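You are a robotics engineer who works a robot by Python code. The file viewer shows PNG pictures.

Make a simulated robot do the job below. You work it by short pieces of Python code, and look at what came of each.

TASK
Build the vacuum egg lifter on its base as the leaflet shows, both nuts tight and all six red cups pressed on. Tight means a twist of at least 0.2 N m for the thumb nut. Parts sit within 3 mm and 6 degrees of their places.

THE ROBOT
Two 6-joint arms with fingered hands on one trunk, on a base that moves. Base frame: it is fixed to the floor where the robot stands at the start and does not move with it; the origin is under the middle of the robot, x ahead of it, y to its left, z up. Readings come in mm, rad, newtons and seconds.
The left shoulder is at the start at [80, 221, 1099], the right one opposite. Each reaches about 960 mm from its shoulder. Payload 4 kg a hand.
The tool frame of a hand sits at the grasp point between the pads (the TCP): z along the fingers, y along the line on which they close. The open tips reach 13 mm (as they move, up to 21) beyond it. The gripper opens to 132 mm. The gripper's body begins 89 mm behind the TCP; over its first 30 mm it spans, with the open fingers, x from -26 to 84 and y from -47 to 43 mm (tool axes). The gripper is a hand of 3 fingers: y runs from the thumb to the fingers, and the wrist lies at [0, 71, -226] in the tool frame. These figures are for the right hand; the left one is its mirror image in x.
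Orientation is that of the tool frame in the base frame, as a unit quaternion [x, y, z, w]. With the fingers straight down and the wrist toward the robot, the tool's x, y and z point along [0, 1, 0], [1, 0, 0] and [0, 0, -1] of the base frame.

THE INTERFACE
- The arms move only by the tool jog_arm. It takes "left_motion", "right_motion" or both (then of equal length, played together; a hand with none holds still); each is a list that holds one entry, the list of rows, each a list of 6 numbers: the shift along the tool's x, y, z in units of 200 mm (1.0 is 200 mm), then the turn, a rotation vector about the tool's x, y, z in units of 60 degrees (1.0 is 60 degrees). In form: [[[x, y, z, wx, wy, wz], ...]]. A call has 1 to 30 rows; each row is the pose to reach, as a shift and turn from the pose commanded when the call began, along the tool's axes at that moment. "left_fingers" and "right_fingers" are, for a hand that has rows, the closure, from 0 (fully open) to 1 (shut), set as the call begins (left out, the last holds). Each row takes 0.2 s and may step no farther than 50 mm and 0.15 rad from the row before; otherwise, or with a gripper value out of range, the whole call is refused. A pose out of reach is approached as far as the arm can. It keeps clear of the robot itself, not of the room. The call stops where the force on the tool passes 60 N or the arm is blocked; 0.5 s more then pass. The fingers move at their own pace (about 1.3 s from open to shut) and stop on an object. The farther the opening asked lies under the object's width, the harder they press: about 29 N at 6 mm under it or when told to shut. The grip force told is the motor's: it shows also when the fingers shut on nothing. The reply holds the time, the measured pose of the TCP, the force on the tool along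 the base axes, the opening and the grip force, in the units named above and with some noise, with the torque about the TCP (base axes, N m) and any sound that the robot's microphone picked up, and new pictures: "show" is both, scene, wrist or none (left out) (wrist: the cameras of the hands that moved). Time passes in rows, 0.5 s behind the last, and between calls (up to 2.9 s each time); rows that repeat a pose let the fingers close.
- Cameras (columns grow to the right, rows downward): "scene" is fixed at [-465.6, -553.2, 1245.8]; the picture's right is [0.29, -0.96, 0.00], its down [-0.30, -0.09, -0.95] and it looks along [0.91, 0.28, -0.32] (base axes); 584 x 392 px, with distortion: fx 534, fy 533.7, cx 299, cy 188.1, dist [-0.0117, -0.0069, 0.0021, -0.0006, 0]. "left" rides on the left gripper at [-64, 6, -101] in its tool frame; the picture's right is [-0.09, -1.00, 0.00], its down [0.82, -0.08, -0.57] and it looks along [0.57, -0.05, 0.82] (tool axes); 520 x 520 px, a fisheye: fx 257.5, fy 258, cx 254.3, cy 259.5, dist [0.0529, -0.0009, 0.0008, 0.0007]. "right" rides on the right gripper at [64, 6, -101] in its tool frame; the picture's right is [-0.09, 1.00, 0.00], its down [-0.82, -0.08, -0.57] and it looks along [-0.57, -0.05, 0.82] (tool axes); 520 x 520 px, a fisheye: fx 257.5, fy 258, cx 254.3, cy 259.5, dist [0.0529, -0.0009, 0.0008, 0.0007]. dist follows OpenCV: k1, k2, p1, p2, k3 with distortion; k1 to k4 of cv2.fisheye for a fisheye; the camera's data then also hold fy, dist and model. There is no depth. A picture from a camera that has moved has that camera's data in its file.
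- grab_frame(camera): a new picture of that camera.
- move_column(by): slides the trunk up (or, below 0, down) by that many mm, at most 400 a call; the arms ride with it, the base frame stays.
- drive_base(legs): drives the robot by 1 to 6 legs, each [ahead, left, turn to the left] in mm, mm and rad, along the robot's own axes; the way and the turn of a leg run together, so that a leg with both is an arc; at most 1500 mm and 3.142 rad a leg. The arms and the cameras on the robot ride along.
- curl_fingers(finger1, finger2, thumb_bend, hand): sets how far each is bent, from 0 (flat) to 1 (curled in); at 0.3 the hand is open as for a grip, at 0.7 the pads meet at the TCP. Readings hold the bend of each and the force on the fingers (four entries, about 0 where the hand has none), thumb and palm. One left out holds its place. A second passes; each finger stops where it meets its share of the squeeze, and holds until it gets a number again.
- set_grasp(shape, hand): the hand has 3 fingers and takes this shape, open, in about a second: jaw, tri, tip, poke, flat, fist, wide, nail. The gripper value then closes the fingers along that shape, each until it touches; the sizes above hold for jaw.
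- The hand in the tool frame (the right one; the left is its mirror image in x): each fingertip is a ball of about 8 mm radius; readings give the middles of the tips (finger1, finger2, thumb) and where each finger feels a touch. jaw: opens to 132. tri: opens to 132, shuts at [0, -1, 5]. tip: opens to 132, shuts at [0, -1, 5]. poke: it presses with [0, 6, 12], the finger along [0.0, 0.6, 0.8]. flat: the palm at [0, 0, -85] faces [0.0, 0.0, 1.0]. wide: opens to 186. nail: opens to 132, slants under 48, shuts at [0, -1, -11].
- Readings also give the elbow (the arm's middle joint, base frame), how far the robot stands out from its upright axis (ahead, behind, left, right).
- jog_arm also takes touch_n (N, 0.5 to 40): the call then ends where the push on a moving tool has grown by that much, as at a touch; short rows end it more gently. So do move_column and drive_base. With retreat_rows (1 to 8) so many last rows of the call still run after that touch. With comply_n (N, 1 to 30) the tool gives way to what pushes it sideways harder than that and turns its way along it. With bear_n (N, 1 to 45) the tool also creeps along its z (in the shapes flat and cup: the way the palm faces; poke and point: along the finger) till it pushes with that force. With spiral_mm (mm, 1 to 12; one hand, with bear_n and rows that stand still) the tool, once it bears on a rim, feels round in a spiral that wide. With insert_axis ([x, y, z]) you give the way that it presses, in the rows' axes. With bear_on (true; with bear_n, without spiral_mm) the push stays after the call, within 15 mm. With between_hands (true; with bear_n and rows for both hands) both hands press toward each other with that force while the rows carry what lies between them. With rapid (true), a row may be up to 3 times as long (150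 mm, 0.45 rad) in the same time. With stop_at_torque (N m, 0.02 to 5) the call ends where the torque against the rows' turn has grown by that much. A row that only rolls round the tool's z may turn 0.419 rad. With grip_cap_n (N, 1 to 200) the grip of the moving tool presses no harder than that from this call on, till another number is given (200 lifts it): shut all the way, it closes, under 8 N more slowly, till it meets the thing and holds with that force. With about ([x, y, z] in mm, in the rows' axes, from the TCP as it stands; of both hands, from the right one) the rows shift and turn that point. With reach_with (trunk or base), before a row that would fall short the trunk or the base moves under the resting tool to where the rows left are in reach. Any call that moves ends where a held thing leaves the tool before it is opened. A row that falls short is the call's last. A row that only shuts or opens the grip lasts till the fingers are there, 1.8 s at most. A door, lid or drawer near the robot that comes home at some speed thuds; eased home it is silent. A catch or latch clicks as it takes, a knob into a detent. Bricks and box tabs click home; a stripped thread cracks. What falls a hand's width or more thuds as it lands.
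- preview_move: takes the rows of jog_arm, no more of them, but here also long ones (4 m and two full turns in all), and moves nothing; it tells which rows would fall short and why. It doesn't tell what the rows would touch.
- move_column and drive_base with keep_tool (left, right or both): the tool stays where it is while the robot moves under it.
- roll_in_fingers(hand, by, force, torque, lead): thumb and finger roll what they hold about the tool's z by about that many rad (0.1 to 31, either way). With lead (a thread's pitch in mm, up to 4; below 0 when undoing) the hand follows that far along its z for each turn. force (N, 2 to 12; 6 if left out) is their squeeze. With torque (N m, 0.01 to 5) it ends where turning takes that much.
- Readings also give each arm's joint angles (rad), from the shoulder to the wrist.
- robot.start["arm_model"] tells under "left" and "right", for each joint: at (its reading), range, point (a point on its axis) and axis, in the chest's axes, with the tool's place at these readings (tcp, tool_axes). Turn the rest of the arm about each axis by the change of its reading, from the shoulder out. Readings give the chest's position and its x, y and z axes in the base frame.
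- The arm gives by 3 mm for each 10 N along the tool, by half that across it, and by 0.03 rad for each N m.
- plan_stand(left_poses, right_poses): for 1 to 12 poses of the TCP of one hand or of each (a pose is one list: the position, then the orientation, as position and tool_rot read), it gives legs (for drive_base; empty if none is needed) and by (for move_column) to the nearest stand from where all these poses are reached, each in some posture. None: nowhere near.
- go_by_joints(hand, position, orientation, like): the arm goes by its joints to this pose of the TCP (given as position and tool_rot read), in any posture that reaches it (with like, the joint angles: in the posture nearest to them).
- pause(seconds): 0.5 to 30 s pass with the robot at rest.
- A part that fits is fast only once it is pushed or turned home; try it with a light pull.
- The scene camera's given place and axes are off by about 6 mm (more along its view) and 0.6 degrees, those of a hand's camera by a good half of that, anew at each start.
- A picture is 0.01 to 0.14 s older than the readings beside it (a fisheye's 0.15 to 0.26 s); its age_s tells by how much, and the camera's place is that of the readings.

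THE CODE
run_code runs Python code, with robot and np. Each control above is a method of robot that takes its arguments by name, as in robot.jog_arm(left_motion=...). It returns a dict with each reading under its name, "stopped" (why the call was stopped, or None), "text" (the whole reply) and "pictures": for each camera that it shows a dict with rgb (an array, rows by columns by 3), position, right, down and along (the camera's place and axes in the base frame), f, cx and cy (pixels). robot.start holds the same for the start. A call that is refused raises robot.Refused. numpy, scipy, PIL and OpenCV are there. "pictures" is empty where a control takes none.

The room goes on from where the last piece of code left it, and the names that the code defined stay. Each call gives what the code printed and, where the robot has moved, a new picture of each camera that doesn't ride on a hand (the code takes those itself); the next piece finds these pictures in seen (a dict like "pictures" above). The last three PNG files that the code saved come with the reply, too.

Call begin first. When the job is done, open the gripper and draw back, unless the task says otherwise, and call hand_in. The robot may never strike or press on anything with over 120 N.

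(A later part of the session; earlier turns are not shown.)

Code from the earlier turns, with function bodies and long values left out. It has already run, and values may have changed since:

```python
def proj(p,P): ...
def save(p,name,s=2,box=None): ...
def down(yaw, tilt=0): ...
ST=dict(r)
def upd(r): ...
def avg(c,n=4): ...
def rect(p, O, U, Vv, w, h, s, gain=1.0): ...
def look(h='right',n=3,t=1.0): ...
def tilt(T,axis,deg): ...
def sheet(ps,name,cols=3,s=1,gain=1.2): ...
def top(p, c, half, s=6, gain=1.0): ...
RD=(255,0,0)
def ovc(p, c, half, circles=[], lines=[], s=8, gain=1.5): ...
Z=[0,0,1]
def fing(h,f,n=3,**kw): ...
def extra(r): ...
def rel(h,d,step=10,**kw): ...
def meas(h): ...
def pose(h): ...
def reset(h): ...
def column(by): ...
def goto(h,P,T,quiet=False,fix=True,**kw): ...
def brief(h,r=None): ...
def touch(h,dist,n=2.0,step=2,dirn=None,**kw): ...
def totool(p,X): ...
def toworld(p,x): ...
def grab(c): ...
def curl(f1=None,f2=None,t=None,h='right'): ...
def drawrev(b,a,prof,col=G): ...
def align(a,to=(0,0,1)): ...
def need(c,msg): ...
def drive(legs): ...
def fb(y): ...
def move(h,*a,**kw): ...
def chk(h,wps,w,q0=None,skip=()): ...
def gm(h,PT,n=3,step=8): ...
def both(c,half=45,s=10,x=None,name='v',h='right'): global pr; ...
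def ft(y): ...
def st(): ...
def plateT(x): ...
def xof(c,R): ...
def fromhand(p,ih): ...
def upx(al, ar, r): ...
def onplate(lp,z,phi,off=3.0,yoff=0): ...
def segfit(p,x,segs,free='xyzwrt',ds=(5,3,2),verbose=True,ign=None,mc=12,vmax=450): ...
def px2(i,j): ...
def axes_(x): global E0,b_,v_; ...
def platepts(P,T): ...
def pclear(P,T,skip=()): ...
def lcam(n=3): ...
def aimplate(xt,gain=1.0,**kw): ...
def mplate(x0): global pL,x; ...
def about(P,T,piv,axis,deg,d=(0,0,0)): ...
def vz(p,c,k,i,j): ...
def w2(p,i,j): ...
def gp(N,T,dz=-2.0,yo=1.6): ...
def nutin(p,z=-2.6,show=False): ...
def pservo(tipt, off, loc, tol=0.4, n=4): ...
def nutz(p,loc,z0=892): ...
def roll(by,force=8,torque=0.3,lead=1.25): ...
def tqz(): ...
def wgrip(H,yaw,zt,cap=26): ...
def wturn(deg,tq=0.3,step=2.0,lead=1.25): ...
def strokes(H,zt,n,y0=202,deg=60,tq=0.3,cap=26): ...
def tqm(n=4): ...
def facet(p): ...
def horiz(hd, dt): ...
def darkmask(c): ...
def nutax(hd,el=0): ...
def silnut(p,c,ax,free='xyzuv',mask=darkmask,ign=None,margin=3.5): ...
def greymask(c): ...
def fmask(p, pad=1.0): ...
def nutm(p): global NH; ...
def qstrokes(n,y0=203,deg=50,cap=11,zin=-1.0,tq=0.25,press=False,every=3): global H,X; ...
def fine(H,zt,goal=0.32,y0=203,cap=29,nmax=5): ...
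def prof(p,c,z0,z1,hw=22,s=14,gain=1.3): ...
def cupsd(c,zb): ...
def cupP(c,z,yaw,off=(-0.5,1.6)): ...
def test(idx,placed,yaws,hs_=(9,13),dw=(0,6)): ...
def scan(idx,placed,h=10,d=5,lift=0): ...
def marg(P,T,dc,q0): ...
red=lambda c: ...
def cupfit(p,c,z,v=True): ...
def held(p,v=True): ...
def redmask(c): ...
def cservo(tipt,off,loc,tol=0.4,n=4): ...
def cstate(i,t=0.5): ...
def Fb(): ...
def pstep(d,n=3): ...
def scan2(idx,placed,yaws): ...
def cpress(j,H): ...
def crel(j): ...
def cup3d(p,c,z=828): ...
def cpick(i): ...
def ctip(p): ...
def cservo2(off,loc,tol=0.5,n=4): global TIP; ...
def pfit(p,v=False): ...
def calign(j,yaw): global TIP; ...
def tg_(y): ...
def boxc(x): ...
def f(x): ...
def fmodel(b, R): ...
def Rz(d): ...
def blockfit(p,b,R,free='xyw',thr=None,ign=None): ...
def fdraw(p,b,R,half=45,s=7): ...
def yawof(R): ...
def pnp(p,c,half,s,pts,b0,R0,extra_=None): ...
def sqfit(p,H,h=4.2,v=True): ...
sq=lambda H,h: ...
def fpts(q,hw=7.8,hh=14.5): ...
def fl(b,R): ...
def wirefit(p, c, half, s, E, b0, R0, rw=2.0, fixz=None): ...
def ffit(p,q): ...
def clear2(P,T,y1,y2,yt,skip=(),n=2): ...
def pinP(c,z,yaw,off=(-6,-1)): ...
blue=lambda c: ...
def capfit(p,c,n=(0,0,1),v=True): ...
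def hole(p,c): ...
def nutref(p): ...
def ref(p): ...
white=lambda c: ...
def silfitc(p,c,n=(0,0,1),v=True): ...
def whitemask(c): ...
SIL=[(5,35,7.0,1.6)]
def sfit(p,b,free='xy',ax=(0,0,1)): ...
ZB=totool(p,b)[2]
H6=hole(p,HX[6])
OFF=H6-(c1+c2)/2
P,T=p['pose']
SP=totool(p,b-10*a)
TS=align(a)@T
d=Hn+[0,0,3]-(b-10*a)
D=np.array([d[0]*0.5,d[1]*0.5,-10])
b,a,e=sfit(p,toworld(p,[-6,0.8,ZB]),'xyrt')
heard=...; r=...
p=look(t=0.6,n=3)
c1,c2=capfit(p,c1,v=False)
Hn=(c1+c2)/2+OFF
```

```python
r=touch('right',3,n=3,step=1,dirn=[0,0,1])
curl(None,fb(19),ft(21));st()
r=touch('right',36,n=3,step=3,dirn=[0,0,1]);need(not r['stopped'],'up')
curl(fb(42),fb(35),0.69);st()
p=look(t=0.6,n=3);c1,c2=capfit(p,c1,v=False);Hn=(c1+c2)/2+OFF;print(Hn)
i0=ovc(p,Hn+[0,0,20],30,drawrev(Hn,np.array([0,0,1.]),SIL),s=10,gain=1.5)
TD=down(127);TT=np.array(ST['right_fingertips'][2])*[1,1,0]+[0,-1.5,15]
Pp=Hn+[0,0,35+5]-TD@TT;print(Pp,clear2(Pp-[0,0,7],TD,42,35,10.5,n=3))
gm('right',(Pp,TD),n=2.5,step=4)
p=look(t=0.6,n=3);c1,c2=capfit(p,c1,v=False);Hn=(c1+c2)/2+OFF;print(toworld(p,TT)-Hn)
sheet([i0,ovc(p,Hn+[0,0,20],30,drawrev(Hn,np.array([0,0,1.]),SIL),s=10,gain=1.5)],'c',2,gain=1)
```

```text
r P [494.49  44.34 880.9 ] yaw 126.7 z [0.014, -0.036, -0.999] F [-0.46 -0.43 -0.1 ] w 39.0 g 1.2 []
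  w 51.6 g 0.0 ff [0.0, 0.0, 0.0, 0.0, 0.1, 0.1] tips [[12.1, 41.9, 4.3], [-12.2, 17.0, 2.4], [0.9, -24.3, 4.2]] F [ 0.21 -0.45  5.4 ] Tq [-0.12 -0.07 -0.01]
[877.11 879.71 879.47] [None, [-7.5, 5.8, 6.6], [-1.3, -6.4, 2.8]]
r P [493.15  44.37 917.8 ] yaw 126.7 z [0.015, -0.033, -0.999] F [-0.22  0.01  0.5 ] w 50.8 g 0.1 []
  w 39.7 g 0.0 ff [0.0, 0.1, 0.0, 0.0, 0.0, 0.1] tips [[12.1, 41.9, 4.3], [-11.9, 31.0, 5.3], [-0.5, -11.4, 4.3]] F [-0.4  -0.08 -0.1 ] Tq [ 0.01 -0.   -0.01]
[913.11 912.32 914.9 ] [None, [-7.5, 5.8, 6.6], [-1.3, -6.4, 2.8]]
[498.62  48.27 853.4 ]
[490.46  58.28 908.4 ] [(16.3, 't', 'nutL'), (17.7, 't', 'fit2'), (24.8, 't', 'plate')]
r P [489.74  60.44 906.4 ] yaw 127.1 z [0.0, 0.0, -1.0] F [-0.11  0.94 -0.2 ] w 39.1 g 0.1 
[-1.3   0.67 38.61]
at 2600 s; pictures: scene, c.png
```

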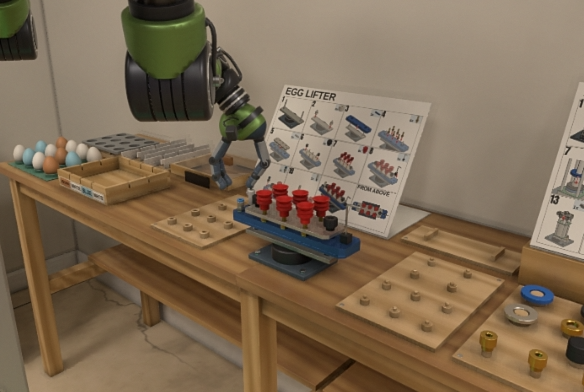

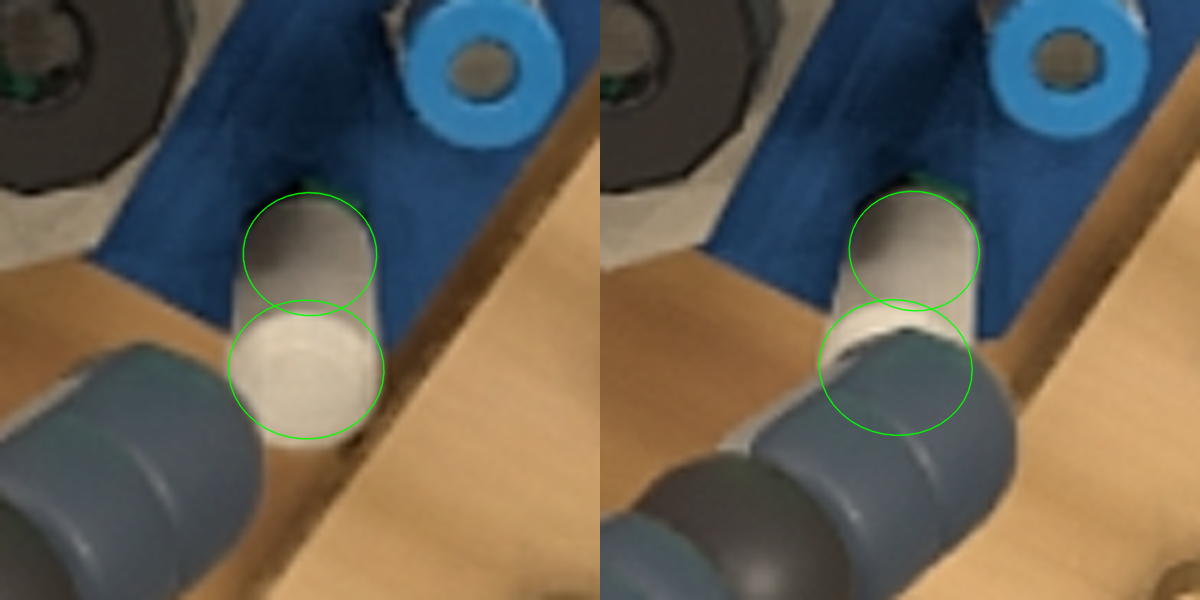

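```python
rel('right',[1.1,-0.6,0],quiet=True)
heard=[]
for k in range(12):
    r=pstep(1.0,3);e=extra(r);heard+=e;print(k,meas('right')[0],Fb(),ST['right_finger forces'][4],ST['right_touch'][2],e)
    if Fb()[2]>8 or heard: break
reset('right')
r=touch('right',30,n=30,step=4,dirn=[0,0,1])
p=look(t=0.6,n=3);c1,c2=capfit(p,c1,v=False);Hn=(c1+c2)/2+OFF
save(ovc(p,Hn+[0,0,20],30,drawrev(Hn,np.array([0,0,1.]),SIL),s=12,gain=1.5),'c',1)
```

```text
0 [492.61  57.36 906.3 ] [-0.55 -0.48 -0.1 ] 0.1 [-1.3, -6.4, 2.8] []
1 [492.8   57.67 905.9 ] [-0.01 -0.22  1.4 ] 0.4 [1.5, -11.0, 15.6] []
2 [492.58  59.33 904.9 ] [-0.79  0.51  1.2 ] 1.7 [0.4, -12.2, 14.0] ['heard: snap']
r P [491.99  57.51 932.8 ] yaw 127.1 z [-0.002, -0.001, -1.0] F [-0.68 -0.21 -0.4 ] w 39.5 g 0.0 []
at 2606 s; pictures: scene, c.png
```

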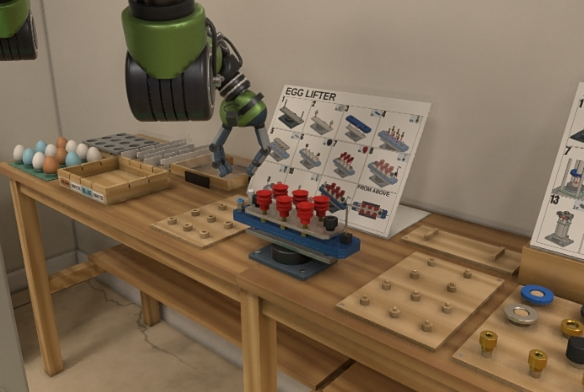

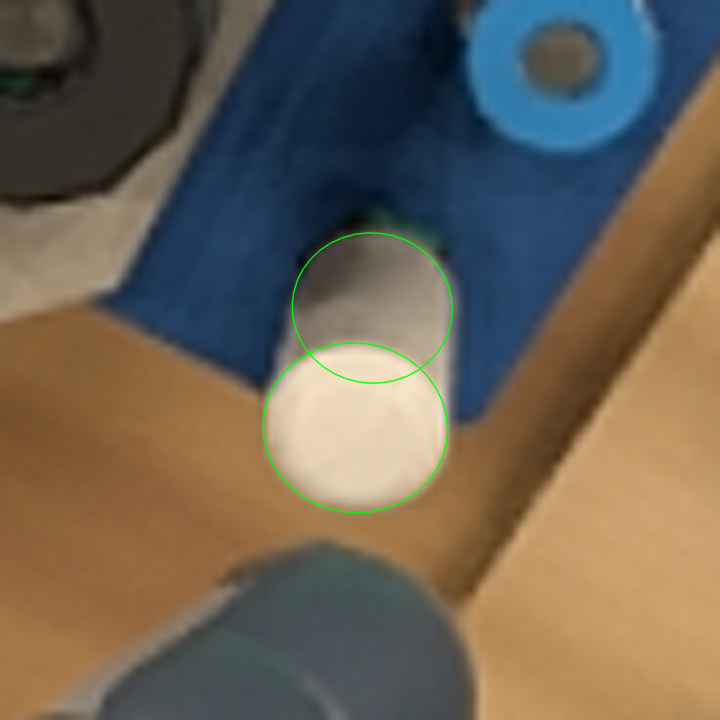

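```python
P,T=pose('right');move('right',[P[0],P[1],985],T,step=12,quiet=True)
r=upd(robot.set_grasp(shape='jaw',hand='right'));fing('right',0.0,n=6,grip_cap_n=10)
wps=[pose('right'),(np.array([545,-10,1000.]),down(140))];chk('right',wps,132)
goto('right',*wps[1],step=15)
pO=look(n=4)
save(top(pO,[488,-73.5,870],165,s=3,gain=1.3),'o',1)
wps=[pose('right'),(np.array([630,-40,990.]),tilt(down(119),[0,1,0],-20))];chk('right',wps,132)
goto('right',*wps[1],step=15)
pL=look(n=5)
U=np.array([0,-1.,0]);V=-np.array([0.536,0,1.]);V/=np.linalg.norm(V)
o=np.array([686,270,778.])-V*230
save(rect(pL,o,U,V,440,240,2.8,1.3),'l',1)
```

```text
to [ 545.  -10. 1000.] margin 0.15 [('on0', (62.1, 't')), ('on1', (81.5, 't')), ('on3', (82.3, 'f1')), ('stem0', (92.6, 't'))]
r P [ 545.77  -11.2  1000.3 ] yaw 140.0 z [0.0, 0.003, -1.0] F [-0.36  0.05  0.3 ] w 131.8 g 0.1 
to [630. -40. 990.] margin 0.37 [('on0', (70.1, 'f1')), ('on3', (81.4, 'f1')), ('nutL', (87.6, 'f1')), ('stem0', (103.9, 'f1'))]
r P [630.09 -39.18 989.5 ] yaw 117.8 z [0.337, -0.002, -0.941] F [-0.67  0.02 -0.6 ] w 131.8 g 0.1
at 2619 s; pictures: scene, o.png, l.png
```

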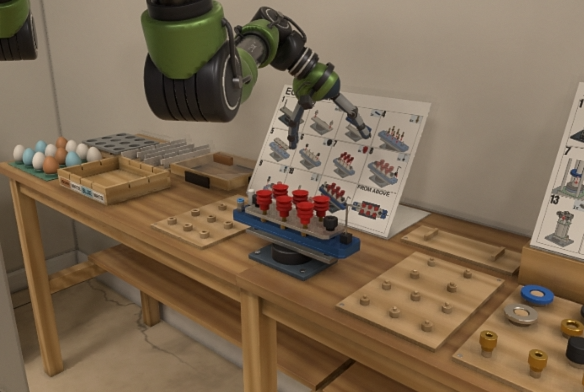

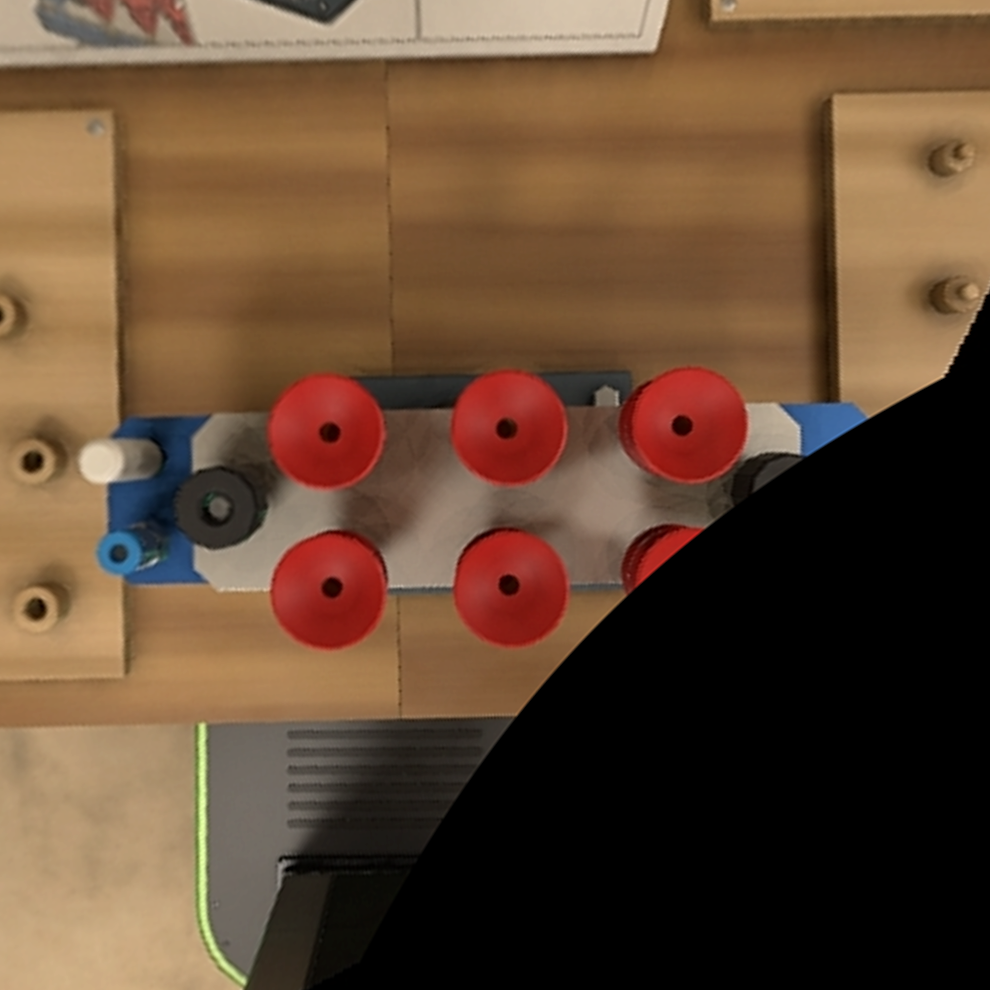

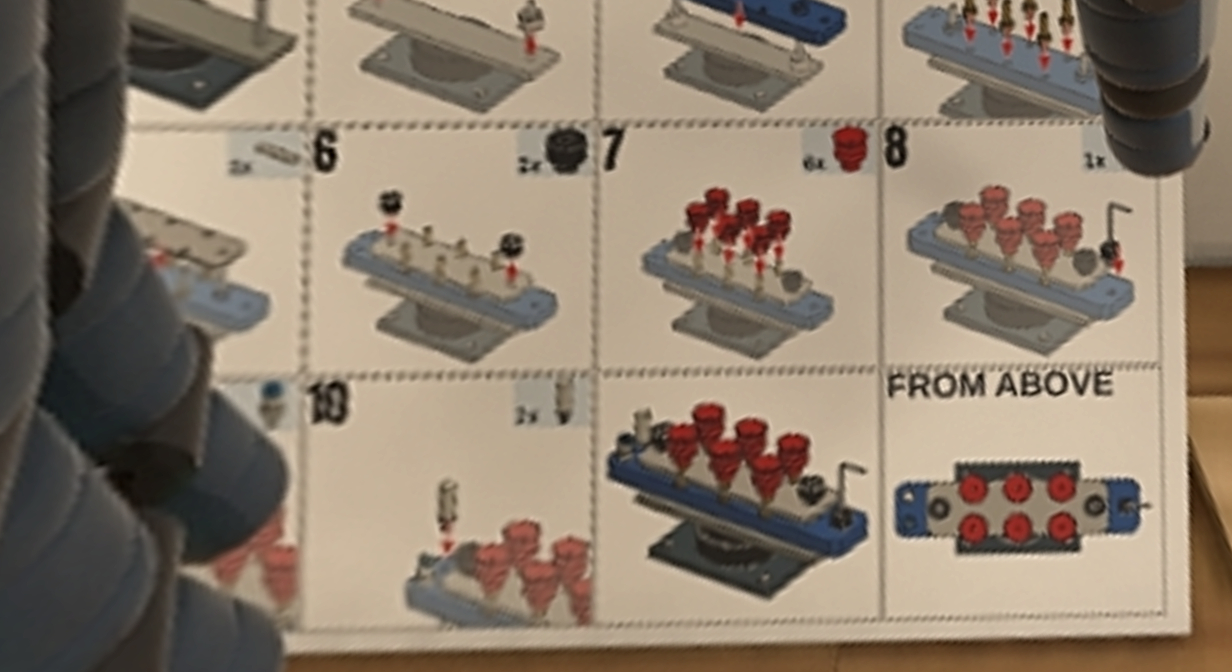

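```python
wps=[pose('right'),(np.array([560,-90,1050.]),down(150)),(np.array([470,-130,1050.]),down(140))];chk('right',wps,132)
for w_ in wps[1:2]: move('right',*w_,step=20,quiet=True)
pF=look(n=4)
im1=top(pF,[488,-73.5,880],170,s=3,gain=1.3)[250:770]
P,T=pose('right');wps=[(P,T),(np.array([520,-150,1120.]),tilt(down(160),[0,1,0],-25))];chk('right',wps,132)
move('right',*wps[1],step=20,quiet=True)
column(60)
drive([[-120,0,0]])
ps=avg('scene',6);u,v=proj(ps,[488,-73.5,860])[0];save(ps,'s',6,(int(u)-85,int(v)-60,int(u)+85,int(v)+60));save(im1,'o',1);brief('right');brief('left')
```

```text
to [ 560.  -90. 1050.] margin 0.41 [('on0', (77.8, 'f1')), ('on1', (93.8, 'f1')), ('stem0', (106.9, 'f1')), ('on4', (119.8, 'f1'))]
to [ 470. -130. 1050.] margin 0.30 [('feeler', (116.7, 't')), ('on4', (122.5, 'f1')), ('on0', (122.7, 'f2')), ('on1', (122.9, 'f1'))]
to [ 520. -150. 1120.] margin 0.17 [('on1', (124.5, 'f1')), ('on4', (124.5, 'f1')), ('on0', (124.8, 'f2')), ('on5', (138.4, 'f1'))]
[] [-61.2, 38.1, -0.432] [ -73.53   10.51 1570.2 ]
r P [ 395.73 -151.33 1179.6 ] yaw 157.8 z [0.423, -0.002, -0.906] F [-0.8   0.07 -0.4 ] w 131.8 g 0.1 
l P [ 379.44  522.96 1372.2 ] yaw 218.0 z [0.519, -0.673, -0.527] F [ 0.57 -0.28  0.  ] w 131.7 g 0.2
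at 2630 s; pictures: scene, s.png, o.png
```

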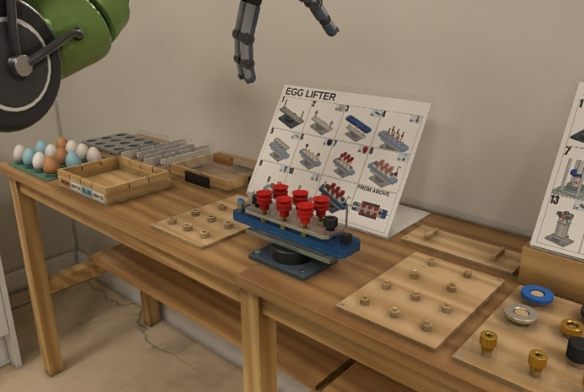

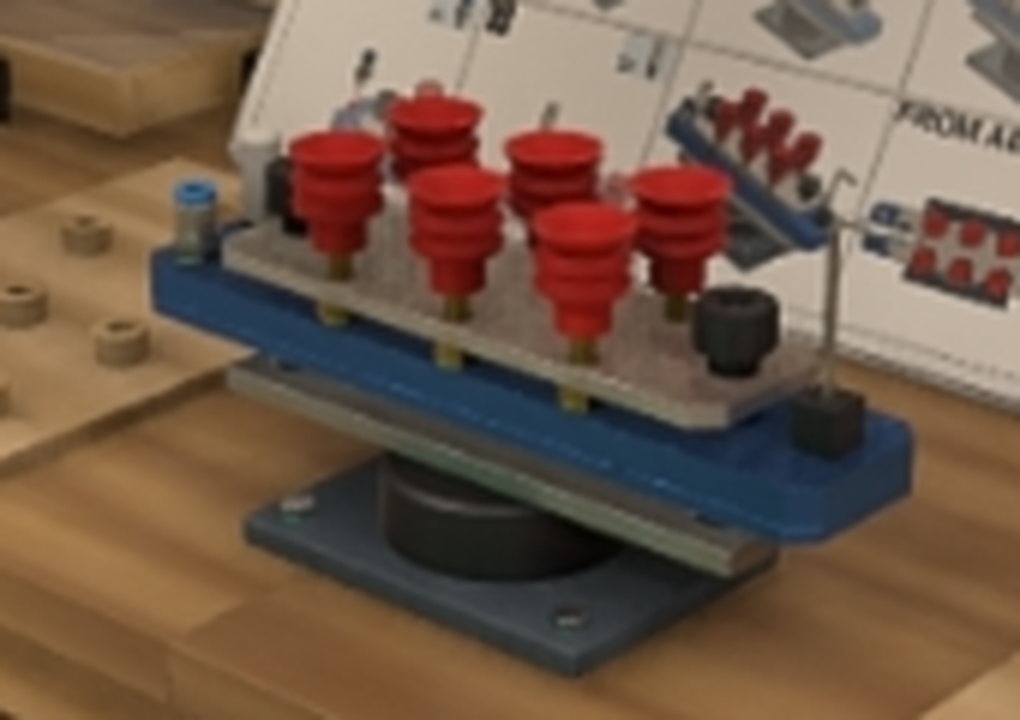

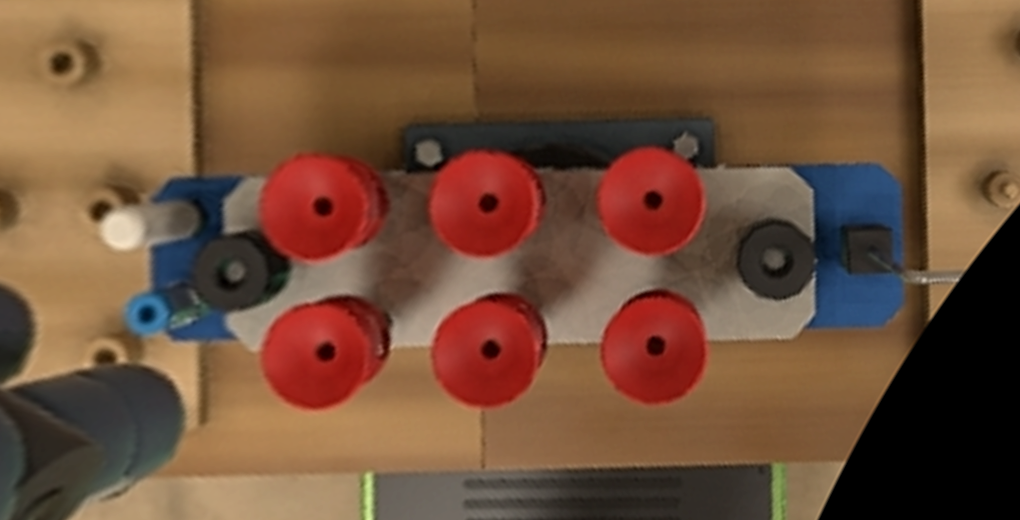

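Request:
hand_in()

```text
Handed in.
```

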